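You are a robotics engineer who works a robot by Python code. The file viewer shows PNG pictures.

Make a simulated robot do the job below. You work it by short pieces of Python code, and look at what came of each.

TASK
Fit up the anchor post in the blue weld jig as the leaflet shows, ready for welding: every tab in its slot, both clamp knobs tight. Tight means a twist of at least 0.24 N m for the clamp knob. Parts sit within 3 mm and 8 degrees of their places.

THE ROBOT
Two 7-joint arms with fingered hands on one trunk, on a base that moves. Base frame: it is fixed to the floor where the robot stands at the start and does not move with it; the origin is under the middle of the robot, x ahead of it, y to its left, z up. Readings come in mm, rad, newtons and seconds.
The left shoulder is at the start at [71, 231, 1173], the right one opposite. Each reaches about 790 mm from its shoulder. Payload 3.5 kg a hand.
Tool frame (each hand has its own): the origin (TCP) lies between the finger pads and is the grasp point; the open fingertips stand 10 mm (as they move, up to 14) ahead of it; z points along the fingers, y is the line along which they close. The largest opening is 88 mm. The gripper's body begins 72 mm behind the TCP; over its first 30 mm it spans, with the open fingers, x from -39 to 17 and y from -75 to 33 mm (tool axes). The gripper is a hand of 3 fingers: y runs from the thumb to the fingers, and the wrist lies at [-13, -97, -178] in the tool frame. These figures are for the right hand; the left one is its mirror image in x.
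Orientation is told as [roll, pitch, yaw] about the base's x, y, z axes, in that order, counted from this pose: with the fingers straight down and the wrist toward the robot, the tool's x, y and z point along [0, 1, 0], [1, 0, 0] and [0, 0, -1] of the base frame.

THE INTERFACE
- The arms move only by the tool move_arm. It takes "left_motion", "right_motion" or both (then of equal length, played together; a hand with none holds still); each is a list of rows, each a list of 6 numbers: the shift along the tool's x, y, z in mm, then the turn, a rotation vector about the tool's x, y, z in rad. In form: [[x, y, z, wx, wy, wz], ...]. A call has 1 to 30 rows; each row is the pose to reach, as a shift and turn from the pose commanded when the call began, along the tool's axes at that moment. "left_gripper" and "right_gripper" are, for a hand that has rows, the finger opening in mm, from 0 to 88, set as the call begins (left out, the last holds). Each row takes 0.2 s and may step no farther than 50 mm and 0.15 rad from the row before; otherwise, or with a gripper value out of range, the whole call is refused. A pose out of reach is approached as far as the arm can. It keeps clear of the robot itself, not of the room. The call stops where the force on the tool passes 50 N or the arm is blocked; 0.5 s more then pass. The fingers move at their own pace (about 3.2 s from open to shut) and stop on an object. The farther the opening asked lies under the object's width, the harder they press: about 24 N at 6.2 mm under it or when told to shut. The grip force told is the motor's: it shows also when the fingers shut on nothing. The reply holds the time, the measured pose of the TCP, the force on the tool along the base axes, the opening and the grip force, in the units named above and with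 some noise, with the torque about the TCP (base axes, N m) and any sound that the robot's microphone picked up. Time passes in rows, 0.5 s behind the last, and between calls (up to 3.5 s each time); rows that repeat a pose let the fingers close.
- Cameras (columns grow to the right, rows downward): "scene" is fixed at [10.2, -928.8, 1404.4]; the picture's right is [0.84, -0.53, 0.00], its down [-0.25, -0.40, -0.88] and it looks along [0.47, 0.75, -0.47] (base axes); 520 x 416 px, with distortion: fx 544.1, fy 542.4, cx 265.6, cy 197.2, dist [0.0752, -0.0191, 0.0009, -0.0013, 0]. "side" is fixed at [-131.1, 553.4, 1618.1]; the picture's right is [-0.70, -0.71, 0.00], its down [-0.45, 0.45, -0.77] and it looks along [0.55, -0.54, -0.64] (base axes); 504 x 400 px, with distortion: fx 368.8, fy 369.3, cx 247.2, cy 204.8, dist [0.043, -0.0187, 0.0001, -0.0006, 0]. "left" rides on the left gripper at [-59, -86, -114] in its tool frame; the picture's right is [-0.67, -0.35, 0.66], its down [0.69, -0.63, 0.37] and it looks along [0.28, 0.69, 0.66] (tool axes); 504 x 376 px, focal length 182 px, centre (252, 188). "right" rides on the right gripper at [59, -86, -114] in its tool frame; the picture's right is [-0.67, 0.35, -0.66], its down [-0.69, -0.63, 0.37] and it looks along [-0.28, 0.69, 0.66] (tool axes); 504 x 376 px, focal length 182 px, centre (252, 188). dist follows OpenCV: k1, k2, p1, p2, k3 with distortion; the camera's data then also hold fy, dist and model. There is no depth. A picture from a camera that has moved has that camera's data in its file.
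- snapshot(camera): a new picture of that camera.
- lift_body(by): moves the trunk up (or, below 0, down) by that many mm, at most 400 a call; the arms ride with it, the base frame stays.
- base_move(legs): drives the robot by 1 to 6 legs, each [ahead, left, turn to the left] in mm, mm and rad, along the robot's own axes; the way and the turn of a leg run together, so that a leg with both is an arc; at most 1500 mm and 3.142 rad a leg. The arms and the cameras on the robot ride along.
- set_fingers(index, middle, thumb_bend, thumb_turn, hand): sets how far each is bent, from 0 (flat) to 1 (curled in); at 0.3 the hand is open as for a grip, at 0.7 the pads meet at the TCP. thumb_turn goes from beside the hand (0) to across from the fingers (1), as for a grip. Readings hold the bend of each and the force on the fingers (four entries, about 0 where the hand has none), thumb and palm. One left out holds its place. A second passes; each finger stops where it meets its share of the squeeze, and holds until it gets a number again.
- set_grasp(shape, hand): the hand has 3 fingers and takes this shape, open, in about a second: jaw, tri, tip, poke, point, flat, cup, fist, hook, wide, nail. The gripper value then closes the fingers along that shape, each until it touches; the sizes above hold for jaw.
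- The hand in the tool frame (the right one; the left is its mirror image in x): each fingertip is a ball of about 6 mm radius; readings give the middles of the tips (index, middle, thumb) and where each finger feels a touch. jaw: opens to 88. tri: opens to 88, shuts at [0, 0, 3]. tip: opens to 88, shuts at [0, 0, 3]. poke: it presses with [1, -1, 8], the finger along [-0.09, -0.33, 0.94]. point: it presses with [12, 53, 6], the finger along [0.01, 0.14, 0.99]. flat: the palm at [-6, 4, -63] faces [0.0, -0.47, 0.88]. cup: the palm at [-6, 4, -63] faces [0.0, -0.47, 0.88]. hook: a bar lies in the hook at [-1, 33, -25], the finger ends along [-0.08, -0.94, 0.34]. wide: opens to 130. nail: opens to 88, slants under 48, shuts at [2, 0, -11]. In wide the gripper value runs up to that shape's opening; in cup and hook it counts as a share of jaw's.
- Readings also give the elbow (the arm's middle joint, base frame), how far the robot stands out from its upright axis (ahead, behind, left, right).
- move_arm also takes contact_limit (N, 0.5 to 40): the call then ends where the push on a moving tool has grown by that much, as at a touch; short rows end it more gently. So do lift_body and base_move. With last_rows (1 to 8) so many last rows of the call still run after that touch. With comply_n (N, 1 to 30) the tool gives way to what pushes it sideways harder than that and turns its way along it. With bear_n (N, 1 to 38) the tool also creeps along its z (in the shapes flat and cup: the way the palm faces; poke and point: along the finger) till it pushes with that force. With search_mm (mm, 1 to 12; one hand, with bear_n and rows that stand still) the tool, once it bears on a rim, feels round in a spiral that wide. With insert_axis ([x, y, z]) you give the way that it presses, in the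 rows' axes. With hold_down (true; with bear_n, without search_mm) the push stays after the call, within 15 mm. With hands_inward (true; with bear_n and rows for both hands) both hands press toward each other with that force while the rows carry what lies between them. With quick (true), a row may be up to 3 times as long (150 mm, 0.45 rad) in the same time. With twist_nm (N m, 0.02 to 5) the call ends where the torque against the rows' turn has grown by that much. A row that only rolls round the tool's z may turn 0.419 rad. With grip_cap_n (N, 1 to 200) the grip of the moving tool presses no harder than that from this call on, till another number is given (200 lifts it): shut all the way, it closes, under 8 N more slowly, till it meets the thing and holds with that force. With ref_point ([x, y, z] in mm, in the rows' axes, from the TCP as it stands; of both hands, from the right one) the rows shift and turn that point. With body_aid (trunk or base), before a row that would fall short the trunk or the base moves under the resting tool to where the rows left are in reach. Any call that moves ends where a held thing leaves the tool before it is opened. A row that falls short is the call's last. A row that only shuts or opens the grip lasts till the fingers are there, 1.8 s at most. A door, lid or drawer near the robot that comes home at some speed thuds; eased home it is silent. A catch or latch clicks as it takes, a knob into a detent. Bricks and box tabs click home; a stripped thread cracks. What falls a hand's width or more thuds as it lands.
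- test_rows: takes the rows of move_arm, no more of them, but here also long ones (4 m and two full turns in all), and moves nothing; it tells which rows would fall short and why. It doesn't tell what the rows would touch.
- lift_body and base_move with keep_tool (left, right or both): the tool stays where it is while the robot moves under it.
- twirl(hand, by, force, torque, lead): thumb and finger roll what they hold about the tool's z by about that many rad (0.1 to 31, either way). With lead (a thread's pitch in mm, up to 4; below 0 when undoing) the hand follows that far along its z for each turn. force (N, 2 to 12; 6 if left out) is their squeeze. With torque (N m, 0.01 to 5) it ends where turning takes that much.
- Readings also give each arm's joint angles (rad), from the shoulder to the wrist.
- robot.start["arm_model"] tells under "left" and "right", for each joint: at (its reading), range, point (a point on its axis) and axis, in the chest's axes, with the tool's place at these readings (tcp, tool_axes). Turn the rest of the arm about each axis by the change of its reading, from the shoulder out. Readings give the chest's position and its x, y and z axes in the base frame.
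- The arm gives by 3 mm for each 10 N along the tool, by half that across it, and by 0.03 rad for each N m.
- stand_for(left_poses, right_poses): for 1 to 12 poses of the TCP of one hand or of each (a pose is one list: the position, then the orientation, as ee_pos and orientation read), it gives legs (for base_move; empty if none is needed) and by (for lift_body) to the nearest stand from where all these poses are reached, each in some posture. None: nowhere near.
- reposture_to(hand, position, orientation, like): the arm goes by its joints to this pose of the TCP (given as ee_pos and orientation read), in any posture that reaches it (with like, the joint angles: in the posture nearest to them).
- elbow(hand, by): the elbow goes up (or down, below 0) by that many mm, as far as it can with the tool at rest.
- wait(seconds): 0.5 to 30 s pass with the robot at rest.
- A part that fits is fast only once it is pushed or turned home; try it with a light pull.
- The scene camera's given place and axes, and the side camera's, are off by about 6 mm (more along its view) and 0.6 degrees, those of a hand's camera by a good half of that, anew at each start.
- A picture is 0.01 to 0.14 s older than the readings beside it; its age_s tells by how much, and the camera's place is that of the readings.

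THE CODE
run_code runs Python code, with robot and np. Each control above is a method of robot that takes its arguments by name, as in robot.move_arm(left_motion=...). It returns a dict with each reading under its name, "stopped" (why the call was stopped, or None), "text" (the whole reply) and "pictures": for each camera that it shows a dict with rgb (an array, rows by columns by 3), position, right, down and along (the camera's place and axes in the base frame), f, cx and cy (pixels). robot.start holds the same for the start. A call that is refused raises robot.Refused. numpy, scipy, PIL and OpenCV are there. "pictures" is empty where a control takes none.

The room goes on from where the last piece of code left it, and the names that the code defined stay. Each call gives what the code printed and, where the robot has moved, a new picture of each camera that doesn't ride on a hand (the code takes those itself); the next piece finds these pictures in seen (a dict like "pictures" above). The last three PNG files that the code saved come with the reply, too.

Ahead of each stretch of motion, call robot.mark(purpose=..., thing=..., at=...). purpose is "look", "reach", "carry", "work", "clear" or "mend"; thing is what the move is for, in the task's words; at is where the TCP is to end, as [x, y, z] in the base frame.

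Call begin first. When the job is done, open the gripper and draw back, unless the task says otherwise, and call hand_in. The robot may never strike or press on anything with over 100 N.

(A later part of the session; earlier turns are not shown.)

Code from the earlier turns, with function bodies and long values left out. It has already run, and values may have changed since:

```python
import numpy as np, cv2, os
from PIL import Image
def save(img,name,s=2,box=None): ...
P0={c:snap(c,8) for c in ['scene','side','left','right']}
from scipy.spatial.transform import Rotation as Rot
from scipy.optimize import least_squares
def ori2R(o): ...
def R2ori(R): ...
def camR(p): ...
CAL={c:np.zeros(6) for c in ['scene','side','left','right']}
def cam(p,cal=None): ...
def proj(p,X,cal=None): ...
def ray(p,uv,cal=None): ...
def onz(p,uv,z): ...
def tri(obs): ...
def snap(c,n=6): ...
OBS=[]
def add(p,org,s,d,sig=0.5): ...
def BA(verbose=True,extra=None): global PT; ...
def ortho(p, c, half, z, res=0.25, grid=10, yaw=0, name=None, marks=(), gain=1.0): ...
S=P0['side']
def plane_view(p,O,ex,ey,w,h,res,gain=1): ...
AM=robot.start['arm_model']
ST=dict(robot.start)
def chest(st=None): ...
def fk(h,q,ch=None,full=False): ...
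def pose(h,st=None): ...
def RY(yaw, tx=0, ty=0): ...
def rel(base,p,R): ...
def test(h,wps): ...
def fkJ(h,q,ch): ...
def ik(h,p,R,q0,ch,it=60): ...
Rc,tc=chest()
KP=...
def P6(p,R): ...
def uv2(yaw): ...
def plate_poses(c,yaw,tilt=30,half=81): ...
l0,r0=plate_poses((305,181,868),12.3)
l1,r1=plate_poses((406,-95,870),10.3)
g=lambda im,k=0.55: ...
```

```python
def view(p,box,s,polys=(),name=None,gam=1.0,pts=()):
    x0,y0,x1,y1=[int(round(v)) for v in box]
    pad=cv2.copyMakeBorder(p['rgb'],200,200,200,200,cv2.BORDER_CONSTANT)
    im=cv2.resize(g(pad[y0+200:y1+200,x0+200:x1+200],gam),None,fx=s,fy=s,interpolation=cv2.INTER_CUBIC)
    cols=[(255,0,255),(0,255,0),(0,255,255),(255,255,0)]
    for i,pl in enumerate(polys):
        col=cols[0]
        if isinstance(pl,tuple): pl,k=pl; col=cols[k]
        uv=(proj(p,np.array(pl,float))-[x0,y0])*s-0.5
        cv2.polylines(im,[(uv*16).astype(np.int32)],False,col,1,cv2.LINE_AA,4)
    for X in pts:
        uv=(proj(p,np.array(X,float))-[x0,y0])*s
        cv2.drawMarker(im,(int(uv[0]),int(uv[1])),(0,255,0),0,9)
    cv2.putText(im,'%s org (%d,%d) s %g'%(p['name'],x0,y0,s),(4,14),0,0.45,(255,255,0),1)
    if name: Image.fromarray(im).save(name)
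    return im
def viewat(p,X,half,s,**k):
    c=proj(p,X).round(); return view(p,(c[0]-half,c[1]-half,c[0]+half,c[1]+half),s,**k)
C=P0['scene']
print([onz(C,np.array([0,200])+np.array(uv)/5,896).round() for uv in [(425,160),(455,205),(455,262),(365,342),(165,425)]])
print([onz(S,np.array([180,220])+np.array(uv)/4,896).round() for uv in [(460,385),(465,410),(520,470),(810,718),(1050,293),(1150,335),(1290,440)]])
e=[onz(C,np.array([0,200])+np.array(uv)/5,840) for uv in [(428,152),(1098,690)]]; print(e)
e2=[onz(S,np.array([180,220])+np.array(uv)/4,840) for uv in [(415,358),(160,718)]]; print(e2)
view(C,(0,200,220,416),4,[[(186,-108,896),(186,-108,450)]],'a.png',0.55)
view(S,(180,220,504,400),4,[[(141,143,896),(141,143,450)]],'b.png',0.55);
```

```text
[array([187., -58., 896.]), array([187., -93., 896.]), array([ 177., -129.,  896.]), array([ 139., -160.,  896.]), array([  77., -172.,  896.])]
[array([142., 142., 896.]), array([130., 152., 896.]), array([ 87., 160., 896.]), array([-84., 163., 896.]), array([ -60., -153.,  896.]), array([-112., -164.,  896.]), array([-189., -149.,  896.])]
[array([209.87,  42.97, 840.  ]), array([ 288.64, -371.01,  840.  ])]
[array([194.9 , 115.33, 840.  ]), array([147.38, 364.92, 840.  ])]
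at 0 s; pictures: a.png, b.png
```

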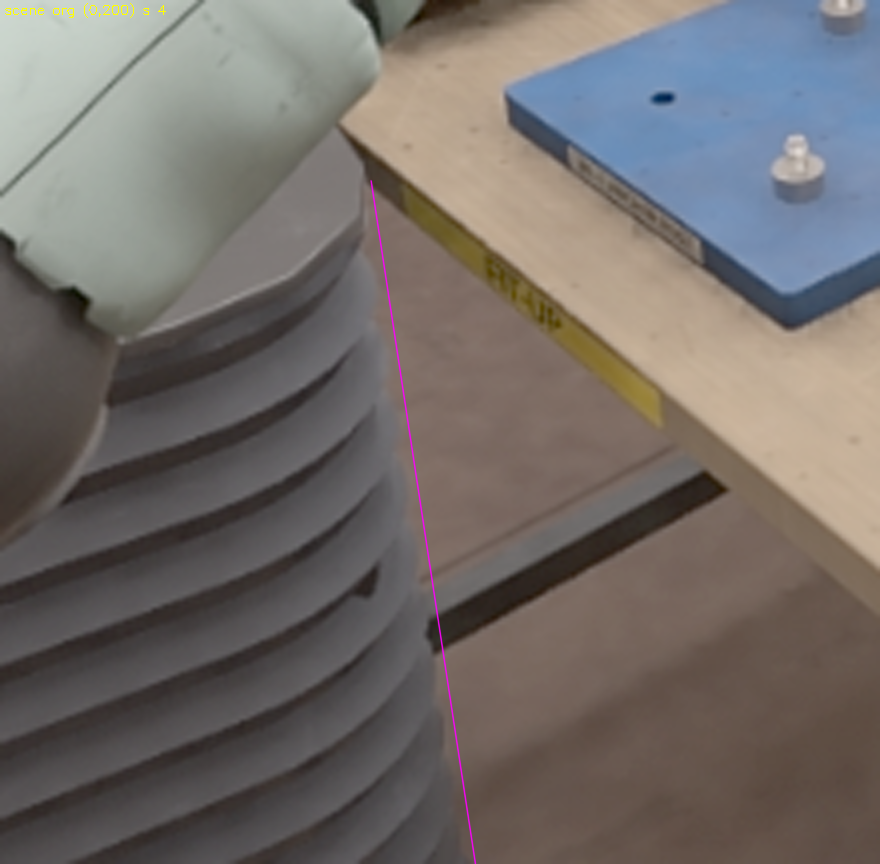

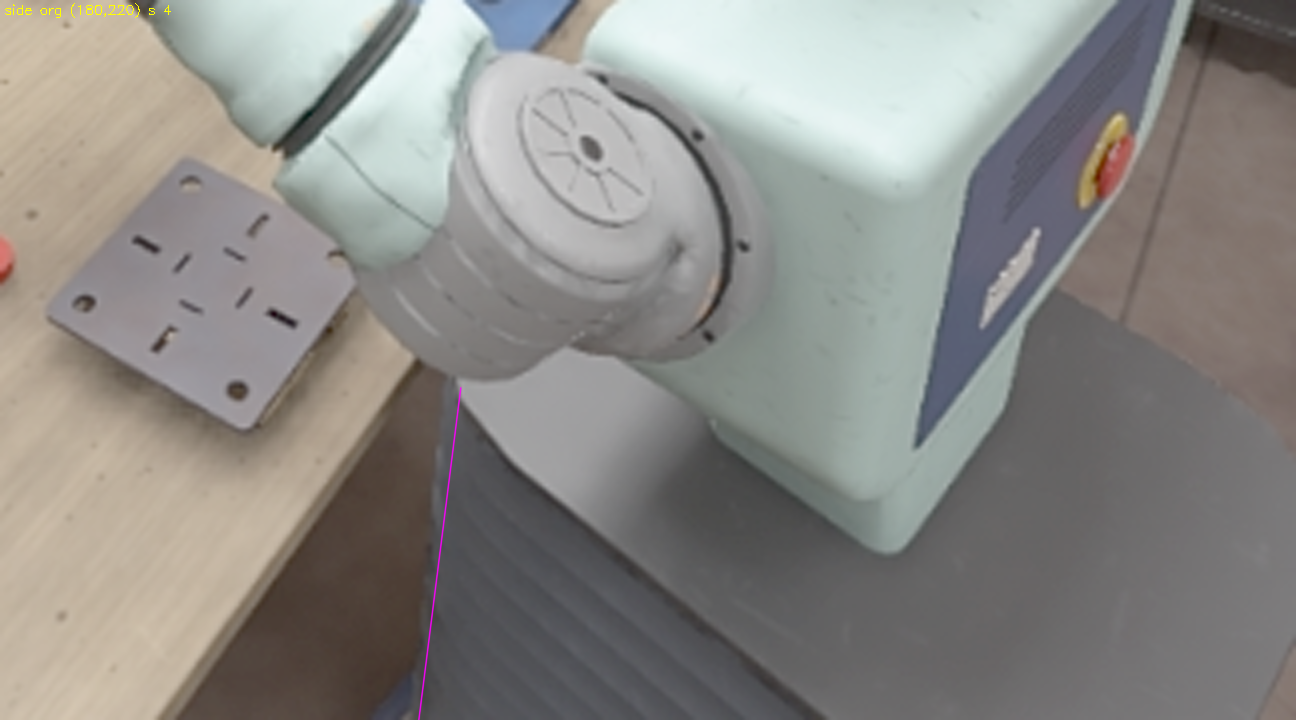

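```python
LOG=[]
def upd(r,show=('left','right')):
    global ST
    ST=dict(ST); ST.update({k:v for k,v in r.items() if k!='pictures'}); LOG.append({k:v for k,v in r.items() if k!='pictures'})
    known=set(robot.start.keys())
    print('t',r.get('t'),'stopped:',r['stopped'],{k:v for k,v in r.items() if k not in known})
    for h in show:
        o=np.degrees(r[h+'_orientation'])
        print(' ',h,'pos',r[h+'_ee_pos'],'ori',o,'F',r[h+'_force'],'T',r[h+'_torque'],'open',r[h+'_opening'],'grip',r[h+'_grasp_force'])
        print('     q',r[h+'_joint angles'],'elbow',r[h+'_elbow'],'tips',r[h+'_fingertips'],'ff',r[h+'_finger forces'])
    return r
robot.mark(purpose='reach',thing='locating pin (step back to get room for the elbows)',at=[231,-403,1106])
r=upd(robot.base_move(legs=[[-90,0,0]]))
print(r['robot x, y, heading'],r['chest position'])
CMD={h:pose(h) for h in ['left','right']}
P1={c:snap(c,6) for c in ['scene','side','left','right']}
def circ(c,r,n=32): 
    a=np.linspace(0,2*np.pi,n+1); return np.array(c,float)+np.stack([r*np.cos(a),r*np.sin(a),0*a],1)
def pinmodel(x,y,z): return [circ((x,y,z),12),circ((x,y,z+12),12),circ((x,y,z+18),6),circ((x,y,z+33),2)]
polys=pinmodel(*PT['p1'][:2],860)+pinmodel(*PT['p2'][:2],860)
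viewat(P1['scene'],(385,-372,875),32,14,polys=polys,name='a.png')
allp=list(PT.values())
view(P1['right'],(0,0,300,260),4,polys,'b.png',pts=allp)
view(P1['left'],(180,150,504,376),4,[],'c.png',pts=allp);
```

```text
t 1.7 stopped: None {}
  left pos [425.1, -15.2, 1186.6] ori [0.17 0.06 0.  ] F [0.1, -0.1, 0.0] T [0.02, 0.02, -0.01] open 87.5 grip 0.0
     q [2.155, 0.696, -1.34, 1.548, 2.035, -1.838, 1.911] elbow [237.7, 270.8, 1324.8] tips [[-4.9, 49.3, 2.3], [9.3, 49.7, 3.6], [0.6, -50.0, 0.5]] ff [0.0, 0.0, 0.1, 0.0, 0.0, 0.0]
  right pos [228.5, -402.7, 1107.8] ori [0.23 0.06 0.06] F [-0.6, 0.3, 0.3] T [0.0, 0.02, -0.01] open 87.6 grip 0.2
     q [-0.628, 1.464, 1.292, 2.323, 2.15, -1.71, 1.073] elbow [-96.6, -539.6, 1165.4] tips [[4.6, 49.3, 2.0], [-9.3, 50.6, 2.8], [-0.7, -50.0, 0.8]] ff [0.0, 0.1, 0.0, 0.0, 0.0, 0.1]
[-90.7, 4.0, -0.002] [-79.2, -1.2, 1151.3]
at 2 s; pictures: scene, side, a.png, b.png, c.png
```

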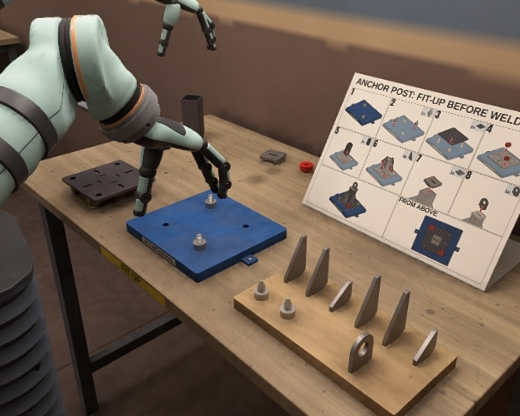

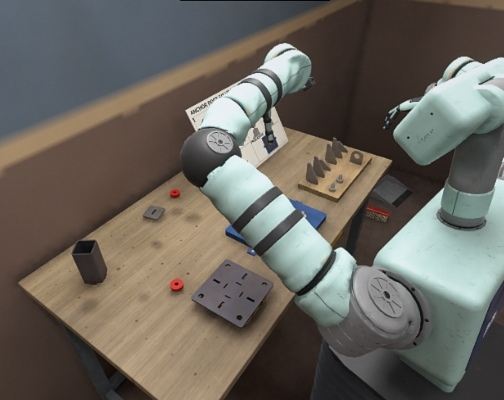

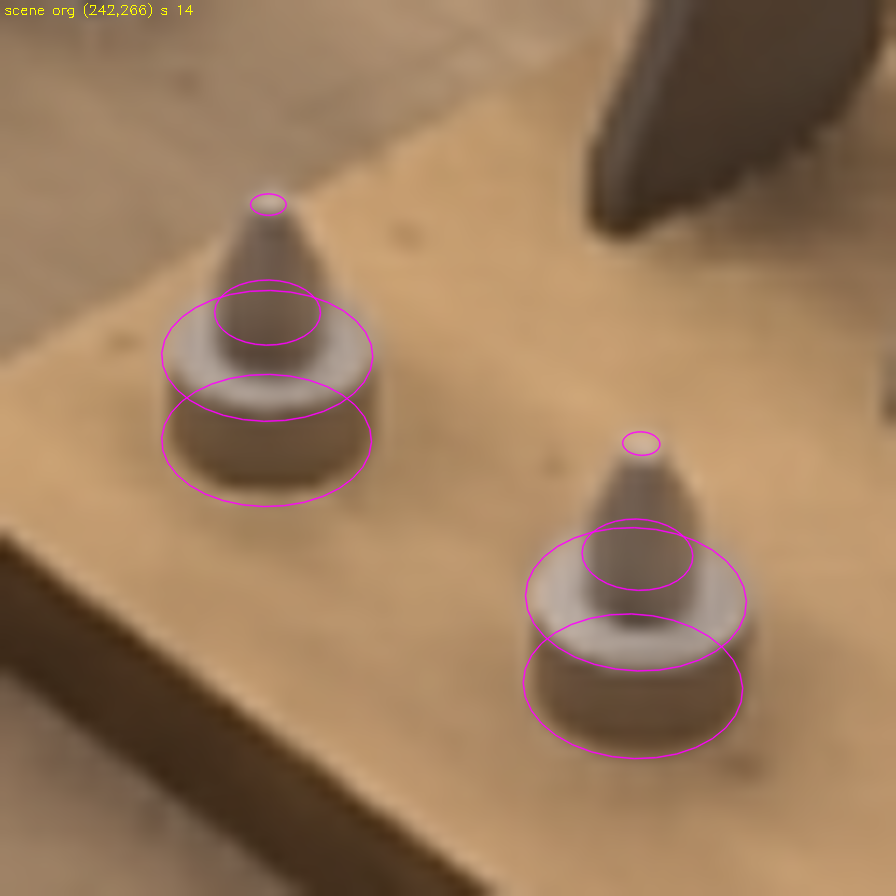

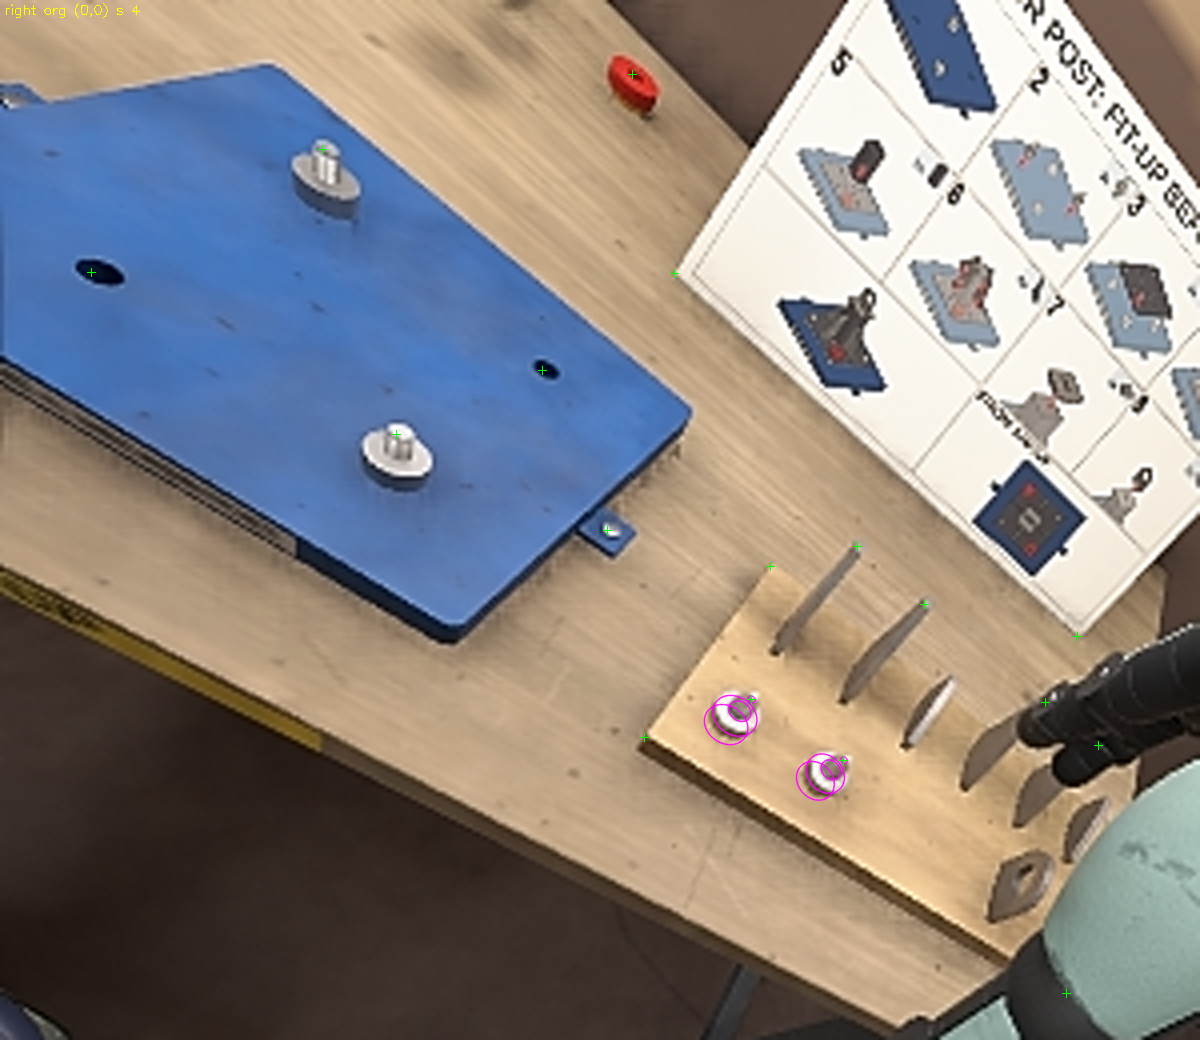

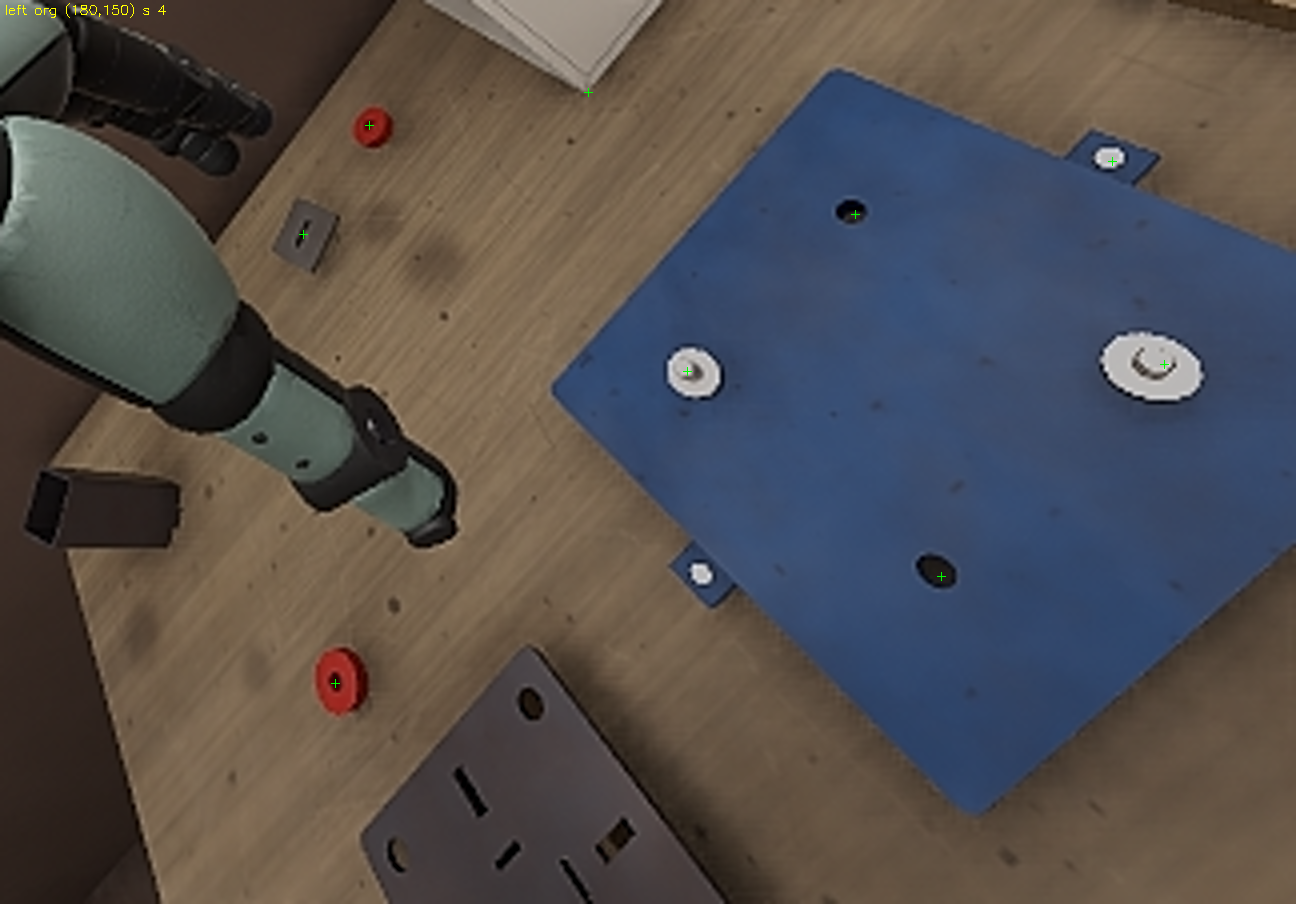

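```python
from scipy import ndimage as ndi
from scipy.sparse import lil_matrix
def patch(p,c,half,z,res=0.2,yaw=0):
    n=int(round(2*half/res)); a=(np.arange(n)+0.5)*res-half
    U,V=np.meshgrid(a,a,indexing='ij'); ex,ey=uv2(yaw)
    X=np.array([c[0],c[1],z])+U[...,None]*ex+V[...,None]*ey
    uv=proj(p,X)-0.5
    return cv2.remap(p['rgb'].astype(np.float32),uv[...,0].astype(np.float32),uv[...,1].astype(np.float32),cv2.INTER_CUBIC),X
def sample(p,X):
    uv=proj(p,X)-0.5
    if 'sp' not in p: p['sp']=[ndi.spline_filter(p['rgb'][...,k].astype(float)) for k in range(3)]
    return np.stack([ndi.map_coordinates(p['sp'][k],[uv[...,1],uv[...,0]],order=3,prefilter=False,mode='nearest') for k in range(3)],-1)
def fitcirc(p,X0,r,w=(1,1,1),sign=-1,rng=4):
    # circle on a level plane; sign -1: darker inside
    X0=np.array(X0,float); a=np.linspace(0,2*np.pi,36,endpoint=False); n=np.stack([np.cos(a),np.sin(a),0*a],1)
    R,t=cam(p); px=((X0-t)@R[:,2])/p['f']; d=max(0.5,0.5*px)
    c=X0.copy()
    for rr,st in [(rng,0.5),(0.6,0.1)]:
        gx=np.arange(-rr,rr+1e-6,st); G=np.stack(np.meshgrid(gx,gx,[0]),-1).reshape(-1,1,3)+c
        df=sign*(sample(p,G+n*(r-d))-sample(p,G+n*(r+d)))@np.array(w,float)
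        sc=(np.sign(df)*np.sqrt(np.abs(df))).mean(1); c=G[sc.argmax(),0]
    return c,sc.max()
def addc(p,k,X0,r,sig=0.3,minsc=3,**kw):
    uv=proj(p,X0); H,W=p['rgb'].shape[:2]
    R,t=cam(p)
    if (np.array(X0)-t)@R[:,2]<20 or not(6<uv[0]<W-6 and 6<uv[1]<H-6): return
    c,sc=fitcirc(p,X0,r,**kw)
    print(p['name'],k,c,'d',(c-X0)[:2],'score %.1f'%sc)
    if sc>minsc:
        OBS[:]=[o for o in OBS if not(o[0] is p and o[1]==k)]
        OBS.append((p,k,proj(p,c),sig))
EXTRA=[]
def BA(verbose=True,show=None):
    global PT
    cnt={}
    for o in OBS: cnt[o[1]]=cnt.get(o[1],0)+1
    names=sorted(k for k in cnt if cnt[k]>1)
    X0=[PT[n] if n in PT else tri([(p,uv) for p,k,uv,_ in OBS if k==n])[0] for n in names]
    cs=list(CAL); pics=[]
    for o in OBS:
        if not any(o[0] is q for q in pics): pics.append(o[0])
    hp=[p for p in pics if p['name'] in('left','right')]
    for p in hp: p.setdefault('adj',np.zeros(6))
    grp=[]
    for p in pics:
        oo=[o for o in OBS if o[0] is p and o[1] in names]
        if oo: grp.append((p,[names.index(o[1]) for o in oo],np.array([o[2] for o in oo]),np.array([o[3] for o in oo])[:,None]))
    sg={'scene':[4,4,7]+[0.007]*3,'side':[4,4,7]+[0.007]*3,'left':[2,2,3.5]+[0.004]*3,'right':[2,2,3.5]+[0.004]*3}
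    n0=24+6*len(hp)
    def f(x):
        cal={c:x[6*i:6*i+6] for i,c in enumerate(cs)}
        for i,p in enumerate(hp): p['adj']=x[24+6*i:30+6*i].copy()
        XX=x[n0:].reshape(-1,3); X=dict(zip(names,XX))
        r=[((proj(p,XX[ii],cal)-uv)/s).ravel() for p,ii,uv,s in grp]
        r+=[cal[c]/sg[c] for c in cs]
        r+=[p['adj']/([0.7]*3+[0.0015]*3) for p in hp]
        for e in EXTRA:
            try: r.append(np.atleast_1d(e(cal,X)))
            except KeyError: pass
        return np.concatenate(r)
    x0=np.concatenate([CAL[c] for c in cs]+[p['adj'] for p in hp]+X0)
    r=least_squares(f,x0,x_scale='jac',loss='soft_l1',f_scale=2,max_nfev=15)
    f(r.x)
    for i,c in enumerate(cs): CAL[c]=r.x[6*i:6*i+6]
    PT=dict(zip(names,r.x[n0:].reshape(-1,3)))
    sd=np.sqrt(np.diag(np.linalg.inv(r.jac.T@r.jac)))
    if verbose:
        print('cost',r.cost,len(r.fun)-len(r.x))
        for i,c in enumerate(cs): print(c,CAL[c][:3],CAL[c][3:]*1000,'sd',sd[6*i:6*i+3],sd[6*i+3:6*i+6]*1000)
        print('adj',[(p['name'][0],p['adj'][:3].round(1).tolist(),(p['adj'][3:]*1000).round(1).tolist()) for p in hp[-4:]])
        for i,n in enumerate(names):
            if show is None or n in show: print(n,PT[n],sd[n0+3*i:n0+3+3*i],[round(float(np.linalg.norm(proj(p,PT[n])-uv)),1) for p,k,uv,_ in OBS if k==n])
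for p in [P0['scene'],P0['left'],P0['right'],P1['left'],P1['right']]:
    for k in ['hA','hB']: addc(p,k,PT[k],6.2,w=(0,0.5,1))
    for k,s in [('c1','s1'),('c2','s2')]: 
        if p['name']!='scene': addc(p,k,np.r_[PT[s][:2],872],13,w=(1,0,0),sign=1)
addc(P0['side'],'c1',np.r_[PT['s1'][:2],872],13,w=(1,0,0),sign=1)
addc(P0['scene'],'c1',np.r_[PT['s1'][:2],872],13,w=(1,0,0),sign=1)
addc(P0['scene'],'c2',np.r_[PT['s2'][:2],872],13,w=(1,0,0),sign=1)
for p in [P0['scene'],P0['right'],P1['right']]:
    for k,s in [('pc1','p1'),('pc2','p2')]: addc(p,k,np.r_[PT[s][:2],872],12,w=(0,0,1),sign=1)
add(P1['right'],(0,0),4,dict(s1=(400,431),s2=(324,146),k2=(635,75),earR=(611,530),g1=(858,547),g2=(925,602),lfL=(675,274),lfR=(1080,635)))
add(P1['left'],(180,150),4,dict(k1=(336,683),k2=(368,124),cap=(303,233),earR=(1109,157),earL=(701,573),lfL=(586,90),t1=(444,316),t2=(394,605),t3=(371,532),phFR=(531,704),phFL=(399,855),sF=(470,792),sR=(615,841)),0.35)
add(P0['left'],(180,150),4,dict(earL=(867,804),t1=(516,432),t2=(467,781),t3=(436,686),t4=(370,650)),0.35)
add(P0['side'],(60,170),5,dict(t1=(683,281),t2=(640,518),t3=(599,467),t4=(511,468),phFR=(838,479),phFL=(705,629),sF=(783,556),sR=(923,532)),0.35)
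add(P0['scene'],(90,130),5,dict(phFR=(271,243),sF=(191,208),sR=(156,279)),0.35)
EXTRA+=[lambda c,X:(X['hA'][2]-X['hB'][2])/0.1,lambda c,X:(X['c1'][2]-X['c2'][2])/0.1,lambda c,X:(X['pc1'][2]-X['pc2'][2])/0.1,
 lambda c,X:(X['hA']+X['hB']-X['c1']-X['c2'])[:2]/0.1,
 lambda c,X:((X['hB']-X['hA'])[:2]-np.array([(X['c2']-X['c1'])[1],-(X['c2']-X['c1'])[0]]))/0.1,
 lambda c,X:np.r_[(X['s1']-X['c1'])[:2],(X['s2']-X['c2'])[:2],(X['p1']-X['pc1'])[:2],(X['p2']-X['pc2'])[:2],X['s1'][2]-X['s2'][2],X['p1'][2]-X['p2'][2],X['k1'][2]-X['k2'][2],X['lfL'][2]-X['lfR'][2],X['earL'][2]-X['earR'][2]]/0.2,
 lambda c,X:np.diff([X[k][2] for k in('t1','t2','t3','t4')])/0.1,lambda c,X:np.diff([X[k][2] for k in('g1','g2','g3','g4')])/0.2,lambda c,X:np.diff([X[k][2] for k in('phFR','phFL','sF','sR')])/0.1]
import time; t0=time.time(); BA(); print(time.time()-t0)
```

```text
scene hA [340.75 -50.95 859.87] d [ 0. -1.] score 7.8
scene hB [ 470.92 -139.82  860.38] d [-0.2  0.1] score 7.5
left hA [340.75 -49.95 859.87] d [0. 0.] score 10.3
left hB [ 471.12 -139.92  860.38] d [0. 0.] score 10.3
left c2 [451.14 -29.62 872.  ] d [ 0.  -0.1] score 9.1
right hB [ 471.12 -140.42  860.38] d [ 0.  -0.5] score 12.2
right c1 [ 361.27 -160.17  872.  ] d [0.7 0.1] score 8.1
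right c2 [450.74 -30.42 872.  ] d [-0.4 -0.9] score 5.7
left hA [342.85 -49.95 859.87] d [2.1 0. ] score 10.4
left hB [ 473.22 -139.82  860.38] d [2.1 0.1] score 10.2
left c1 [ 363.17 -160.17  872.  ] d [2.6 0.1] score 8.7
left c2 [453.04 -29.72 872.  ] d [ 1.9 -0.2] score 10.6
right hA [343.05 -50.65 859.87] d [ 2.3 -0.7] score 12.6
right hB [ 473.52 -140.12  860.38] d [ 2.4 -0.2] score 11.5
right c1 [ 363.67 -159.77  872.  ] d [3.1 0.5] score 8.1
right c2 [453.54 -29.92 872.  ] d [ 2.4 -0.4] score 7.7
side c1 [ 360.87 -159.67  872.  ] d [0.3 0.6] score 6.8
scene c1 [ 360.97 -159.17  872.  ] d [0.4 1.1] score 5.2
scene c2 [451.04 -29.12 872.  ] d [-0.1  0.4] score 4.9
scene pc1 [ 380.24 -341.86  872.  ] d [1.5 1.7] score 3.2
scene pc2 [ 390.74 -400.71  872.  ] d [0.5 0.1] score 4.2
right pc1 [ 380.44 -343.36  872.  ] d [1.7 0.2] score 10.7
right pc2 [ 391.44 -402.61  872.  ] d [ 1.2 -1.8] score 10.9
right pc1 [ 382.24 -343.06  872.  ] d [3.5 0.5] score 7.1
right pc2 [ 393.04 -402.11  872.  ] d [ 2.8 -1.3] score 6.8
cost 30.415738163738137 152
scene [-0.24 -1.09 -7.42] [ 2.54  5.77 -6.22] sd [2.68 2.65 4.3 ] [2.42 2.45 2.43]
side [-1.51 -1.18  2.34] [ 1.32 -7.68  2.68] sd [3.14 3.07 5.04] [2.69 2.77 2.83]
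left [ 1.57  1.62 -1.98] [-1.07  2.07  1.12] sd [1.81 1.71 2.31] [2.82 3.   2.59]
right [ 0.48 -1.14  3.  ] [-1.89 -2.99  1.59] sd [1.59 1.7  2.33] [2.45 2.63 2.3 ]
adj [('r', [0.7, 0.1, -0.1], [0.5, -0.1, -0.7]), ('l', [0.3, 0.0, -0.2], [-0.2, -0.8, 0.6]), ('l', [-0.6, -0.1, -0.1], [0.3, 1.1, -0.7]), ('r', [-0.6, -0.1, 0.2], [0.0, 1.0, 0.5])]
c1 [ 361.5  -159.89  872.36] [2.2  1.73 2.74] [0.1, 0.1, 0.2, 0.2, 0.2]
c2 [451.34 -29.94 872.36] [2.4  1.96 2.74] [0.1, 0.1, 0.0, 0.2, 0.1]
cap [719.01 140.92 853.74] [3.92 2.87 3.87] [0.1, 0.1, 0.1]
earL [383.17  34.07 848.69] [2.34 2.15 2.94] [0.1, 0.1]
earR [ 429.93 -224.3   848.68] [2.37 1.82 2.94] [0.4, 0.3, 0.3, 0.1]
g1 [ 473.48 -325.14  935.77] [2.54 1.92 2.6 ] [0.5, 0.1, 0.3, 0.5]
g2 [ 482.16 -373.92  935.79] [2.59 2.01 2.6 ] [0.8, 0.2, 0.3, 0.5]
g3 [ 500.34 -471.84  935.87] [2.71 2.27 2.6 ] [0.2, 0.2, 0.2]
g4 [ 509.42 -520.88  935.93] [2.78 2.43 2.61] [0.3, 0.7, 0.4]
hA [341.44 -50.   860.03] [2.21 1.87 2.79] [0.2, 0.2, 0.1, 0.3]
hB [ 471.41 -139.84  860.05] [2.41 1.81 2.79] [0.2, 0.0, 0.2, 0.1, 0.2]
k1 [432.45 261.6  859.35] [2.61 3.06 3.15] [0.4, 0.4, 0.3, 0.4]
k2 [749.88  38.29 859.39] [3.73 2.48 3.15] [0.4, 0.1, 0.2, 0.3, 0.1, 0.2]
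lfL [638.63 -98.77 846.48] [3.14 2.11 3.14] [0.1, 0.5, 0.3, 0.6, 0.2]
lfR [ 715.28 -509.48  846.48] [3.74 2.66 3.14] [0.4, 0.1, 0.7, 0.3]
lfTL [ 784.18  -69.79 1106.22] [4.08 2.35 2.61] [0.2, 0.2]
p1 [ 379.57 -343.11  892.6 ] [2.25 1.85 2.72] [0.4, 0.4, 0.8]
p2 [ 390.24 -401.61  892.59] [2.29 1.96 2.72] [0.2, 0.2, 0.7]
pc1 [ 379.61 -343.11  873.44] [2.24 1.84 2.75] [0.1, 0.1, 0.1]
pc2 [ 390.26 -401.69  873.44] [2.28 1.96 2.75] [0.2, 0.3, 0.0]
phFL [348.27 247.86 874.53] [2.44 2.87 2.88] [0.1, 0.1]
phFR [372.5  138.59 874.53] [2.38 2.43 2.88] [0.1, 0.3, 0.1]
rFL [ 487.59 -293.48  859.34] [3.03 2.06 3.64] [0.3, 0.2]
rNL [ 341.27 -319.98  859.79] [2.26 1.91 2.95] [0.4, 0.1, 0.3]
rNR [ 397.14 -620.97  860.27] [2.79 2.77 3.44] [0.1, 0.5]
s1 [ 361.4  -159.83  887.09] [2.2  1.74 2.71] [0.5, 0.3, 0.4, 0.3]
s2 [451.29 -29.87 887.1 ] [2.4  1.96 2.72] [0.3, 0.2, 0.9]
sF [355.3  192.23 874.53] [2.39 2.62 2.88] [0.1, 0.1, 0.1]
sR [316.55 131.48 874.53] [2.29 2.38 2.88] [0.3, 0.2, 0.4]
t1 [583.46  78.91 839.58] [2.95 2.41 3.17] [0.1, 0.1, 0.0]
t2 [453.   212.4  839.58] [2.62 2.8  3.17] [0.1, 0.1, 0.2]
t3 [497.08 206.46 839.58] [2.73 2.81 3.17] [0.1, 0.1, 0.1]
t4 [531.66 241.29 839.58] [2.91 3.01 3.17] [0.1, 0.1]
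1.1441552639007568
at 2 s; pictures: none, as the robot has not moved
```

```python
from scipy.spatial.transform import Slerp
def densify(start,wps,blend=30):
    ps=[np.array(start[0],float)]+[np.array(w[0],float) for w in wps]; Rs=[start[1]]+[w[1] for w in wps]
    L=[0]
    for i in range(1,len(ps)):
        L.append(L[-1]+max(np.linalg.norm(ps[i]-ps[i-1]),300*Rot.from_matrix(Rs[i-1].T@Rs[i]).magnitude(),1e-3))
    return np.array(L),np.array(ps),Rs
def evalpath(L,ps,Rs,s,blend):
    sl=Slerp(L,Rot.from_matrix(Rs)); out=[]
    for x in s:
        w=min(blend,x,L[-1]-x); xs=np.clip(x+np.linspace(-w,w,9),0,L[-1])
        p=np.stack([np.interp(xs,L,ps[:,k]) for k in range(3)],1).mean(0)
        out.append((p,sl(xs).mean().as_matrix()))
    return out
def profile(T,step):
    n=1
    while True:
        v=np.array([min(1,(i+0.8)/2.5,(n-i-0.4)/3.0) for i in range(n)])
        if v.sum()*step>=T or n==30: break
        n+=1
    return np.cumsum(v)/v.sum()*T
def plan(W,step=40,blend=25):
    D={h:densify(CMD[h],W[h]) for h in W}
    T=max(D[h][0][-1] for h in W); s=profile(T,step)/T
    return {h:evalpath(*D[h],s*D[h][0][-1],blend) for h in W}
def run(paths,grip=None,hold=0,check=True,dry=False,**kw):
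    args={}
    for h,pp in paths.items():
        rows=[rel(CMD[h],p,R) for p,R in pp]; args[h+'_motion']=rows+[rows[-1]]*hold
    if check or dry:
        t=robot.test_rows(**args)
        if dry or 'fall short' in t['text']:
            print(len(rows),'rows',t['text'])
            if dry: return
            raise RuntimeError('would fall short')
    for h,v in (grip or {}).items():
        if v is not None: args[h+'_gripper']=v
    r=upd(robot.move_arm(**args,**kw),show=list(paths))
    for h,pp in paths.items():
        if r['stopped'] or 'bear_n' in kw or 'comply_n' in kw: CMD[h]=pose(h)
        else:
            CMD[h]=pp[-1]; p,R=pose(h)
            print('   err',h,p-pp[-1][0],Rot.from_matrix(R@pp[-1][1].T).as_rotvec()*1000)
    return r
def go(h,wps,grip=None,step=40,blend=25,**kw):
    return run(plan({h:wps},step,blend),{h:grip},**kw)
def stay(h,n=1,grip=None,**kw): return run({h:[CMD[h]]*n},{h:grip},check=False,**kw)
def mark(purpose,thing,at): robot.mark(purpose=purpose,thing=thing,at=[float(round(x,1)) for x in at])
Rp=RY(20)
tgt=np.array([381,-343.1,912])+Rp@np.array([2,0,0])
mark('reach','first locating pin',[tgt[0],tgt[1],875])
go('right',[(tgt+[-15,-5,50],Rp),(tgt,Rp)],grip=46)
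P2={c:snap(c,6) for c in ['scene','side','right']}
view(P2['right'],(0,0,504,376),2.5,pinmodel(381,-343.1,861),'a.png',pts=list(PT.values()))
def tips(h): 
    p,R=pose(h); return p+np.array(ST[h+'_fingertips'])@R.T
viewat(P2['scene'],(381,-343,900),60,8,pts=tips('right'),name='b.png')
viewat(P2['side'],(381,-343,900),40,12,pts=tips('right'),name='c.png');
```

```text
t 4.5 stopped: None {"right joints allow a turn about the tool's z of": [0.0, 0.0]}
  right pos [380.8, -340.0, 914.1] ori [-0.17  0.11 20.  ] F [0.2, 0.0, 0.8] T [0.01, -0.01, -0.01] open 44.6 grip 0.1
     q [-0.888, 2.318, 0.527, 1.943, 1.398, -0.243, 0.771] elbow [89.9, -472.6, 1281.6] tips [[4.9, 28.8, 4.2], [-8.8, 29.0, 3.8], [0.1, -29.0, 3.2]] ff [0.0, 0.0, 0.0, 0.0, 0.0, 0.0]
   err right [0.48 1.22 2.1 ] [-3.5   0.85 -0.06]
at 4 s; pictures: scene, side, a.png, b.png, c.png
```

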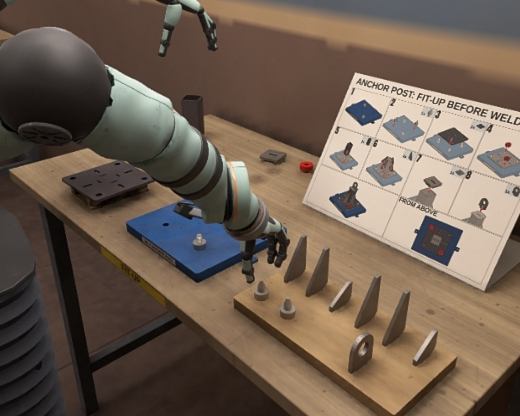

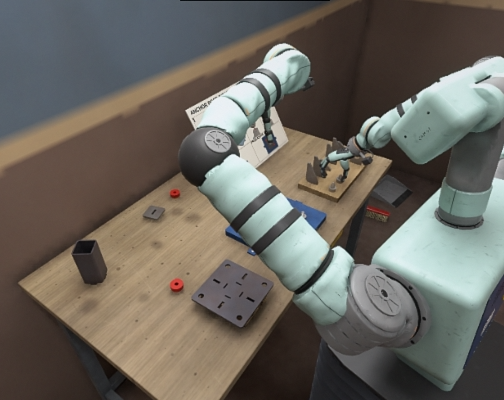

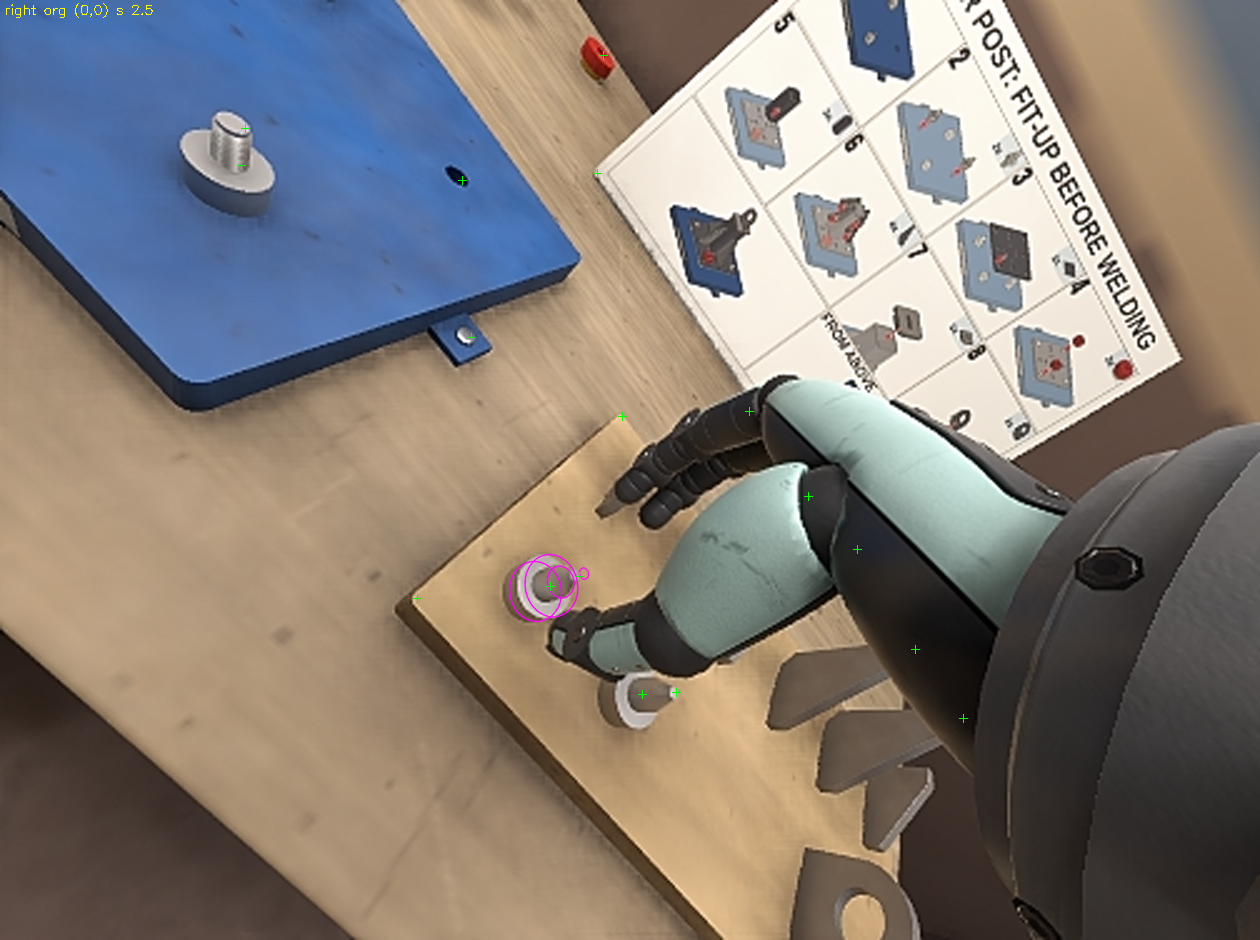

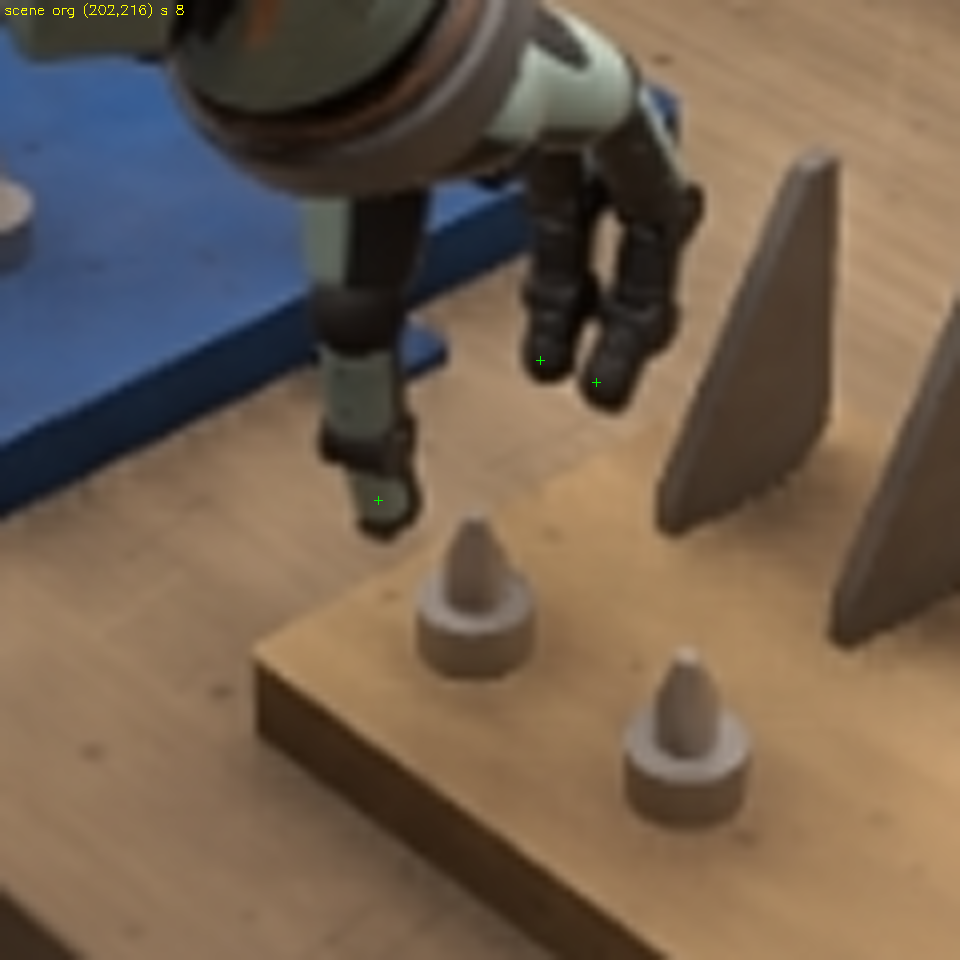

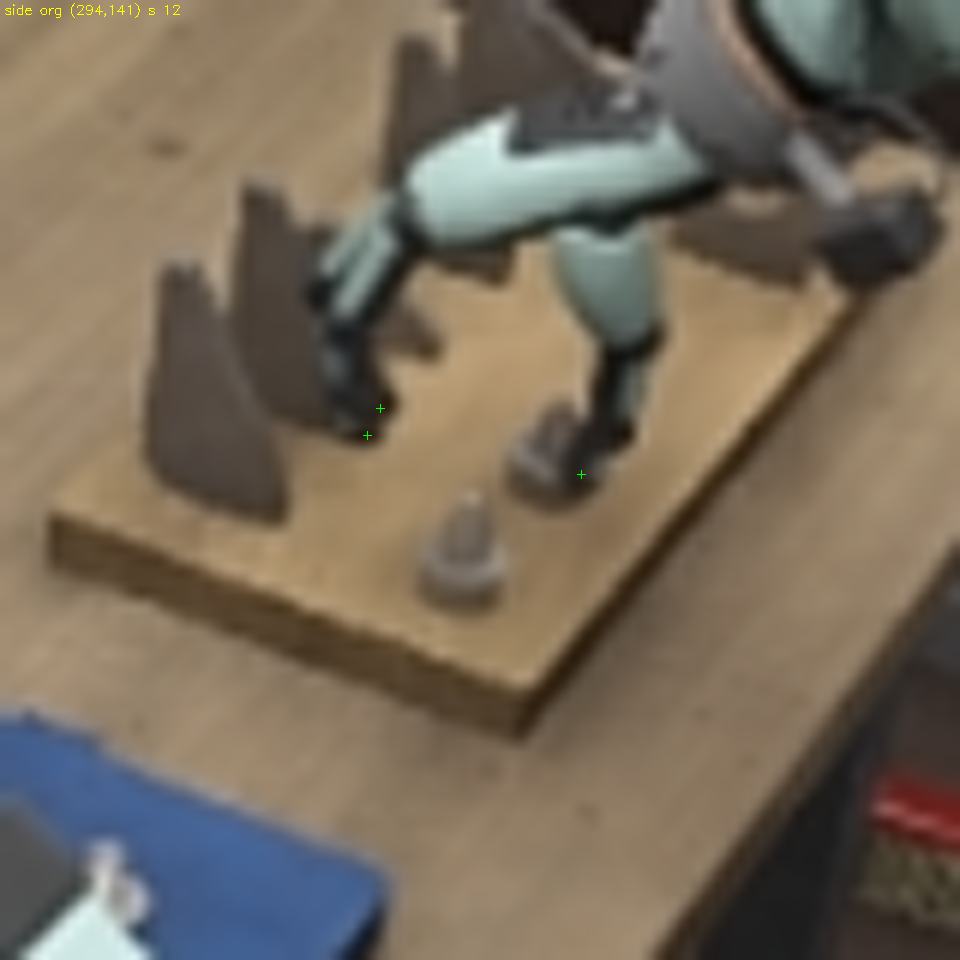

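```python
for PP,st in [(P0,robot.start),(P1,LOG[0]),(P2,LOG[1])]:
    for h in ['left','right']:
        if h in PP:
            p,R=pose(h,st); print(h,R.T@(PP[h]['position']-p),(R.T@camR(PP[h])).T.ravel()*1000)
print(LOG[1]['text'])
def ball(p,X,r):
    R,t=cam(p); d=np.array(X)-t; d/=np.linalg.norm(d); a=np.cross(d,[0,0,1.]); a/=np.linalg.norm(a); b=np.cross(d,a)
    th=np.linspace(0,2*np.pi,33)[:,None]; return X+r*(np.cos(th)*a+np.sin(th)*b)
view(P2['right'],(190,170,300,300),8,[ball(P2['right'],X,6) for X in tips('right')],'a.png',0.5)
p,R=pose('right',robot.start)
view(P0['right'],(190,170,300,300),8,[ball(P0['right'],p+R@np.array(X),6) for X in robot.start['right_fingertips']],'b.png',0.5)
p,R=pose('left',robot.start)
view(P0['left'],(204,165,314,295),8,[ball(P0['left'],p+R@np.array(X),6) for X in robot.start['left_fingertips']],'c.png',0.5);
```

```text
left [ -58.56  -86.21 -113.39] [-671.11 -348.94  654.1   684.79 -629.8   366.62  284.03  693.97  661.62]
right [  59.22  -87.56 -115.29] [-669.54  347.08 -656.7  -685.18 -629.94  365.64 -286.78  694.77  659.59]
left [ -59.86  -84.41 -113.3 ] [-670.64 -348.57  654.78  684.87 -630.04  366.06  284.94  693.94  661.26]
right [  58.64  -85.56 -113.98] [-670.35  347.07 -655.87 -684.36 -630.83  365.66 -286.83  693.98  660.4 ]
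right [  57.91  -87.79 -114.1 ] [-669.8   351.05 -654.32 -686.87 -627.69  366.35 -282.1   694.81  661.55]
t: 4.5
left_ee_pos: [425.6, -15.9, 1186.6]
left_orientation: [0.003, 0.001, 0.0]
left_force: [-1.0, 0.3, 0.3]
left_torque: [-0.02, -0.01, 0.01]
left_opening: 87.5
left_grasp_force: 0.1
left_shape: jaw
left_bend: [0.3, 0.3, 0.3, 0.97]
left_finger forces: [0.1, 0.0, 0.0, 0.0, 0.1, 0.0]
left_fingertips: [[-4.9, 49.3, 2.3], [9.3, 49.7, 3.6], [0.6, -50.0, 0.5]]
left_joint angles: [2.157, 0.698, -1.34, 1.555, 2.037, -1.838, 1.918]
left_elbow: [240.4, 269.6, 1324.9]
right_ee_pos: [380.8, -340.0, 914.1]
right_orientation: [-0.003, 0.002, 0.349]
right_force: [0.2, 0.0, 0.8]
right_torque: [0.01, -0.01, -0.01]
right_opening: 44.6
right_grasp_force: 0.1
right_shape: jaw
right_bend: [0.49, 0.49, 0.5, 1.0]
right_finger forces: [0.0, 0.0, 0.0, 0.0, 0.0, 0.0]
right_fingertips: [[4.9, 28.8, 4.2], [-8.8, 29.0, 3.8], [0.1, -29.0, 3.2]]
right_joint angles: [-0.888, 2.318, 0.527, 1.943, 1.398, -0.243, 0.771]
right_elbow: [89.9, -472.6, 1281.6]
right joints allow a turn about the tool's z of: [0.0, 0.0]
trunk travel left (down, up): [-228.0, 227.0]
robot x, y, heading: [-90.3, 4.0, -0.002]
stands out: [581.0, 231.0, 324.0, 548.0]
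chest position: [-75.2, -1.3, 1151.6]
chest axes: [[0.9903, 0.0003, -0.1392], [-0.0001, 1.0, 0.0013], [0.1392, -0.0013, 0.9903]]
at 4 s; pictures: a.png, b.png, c.png
```

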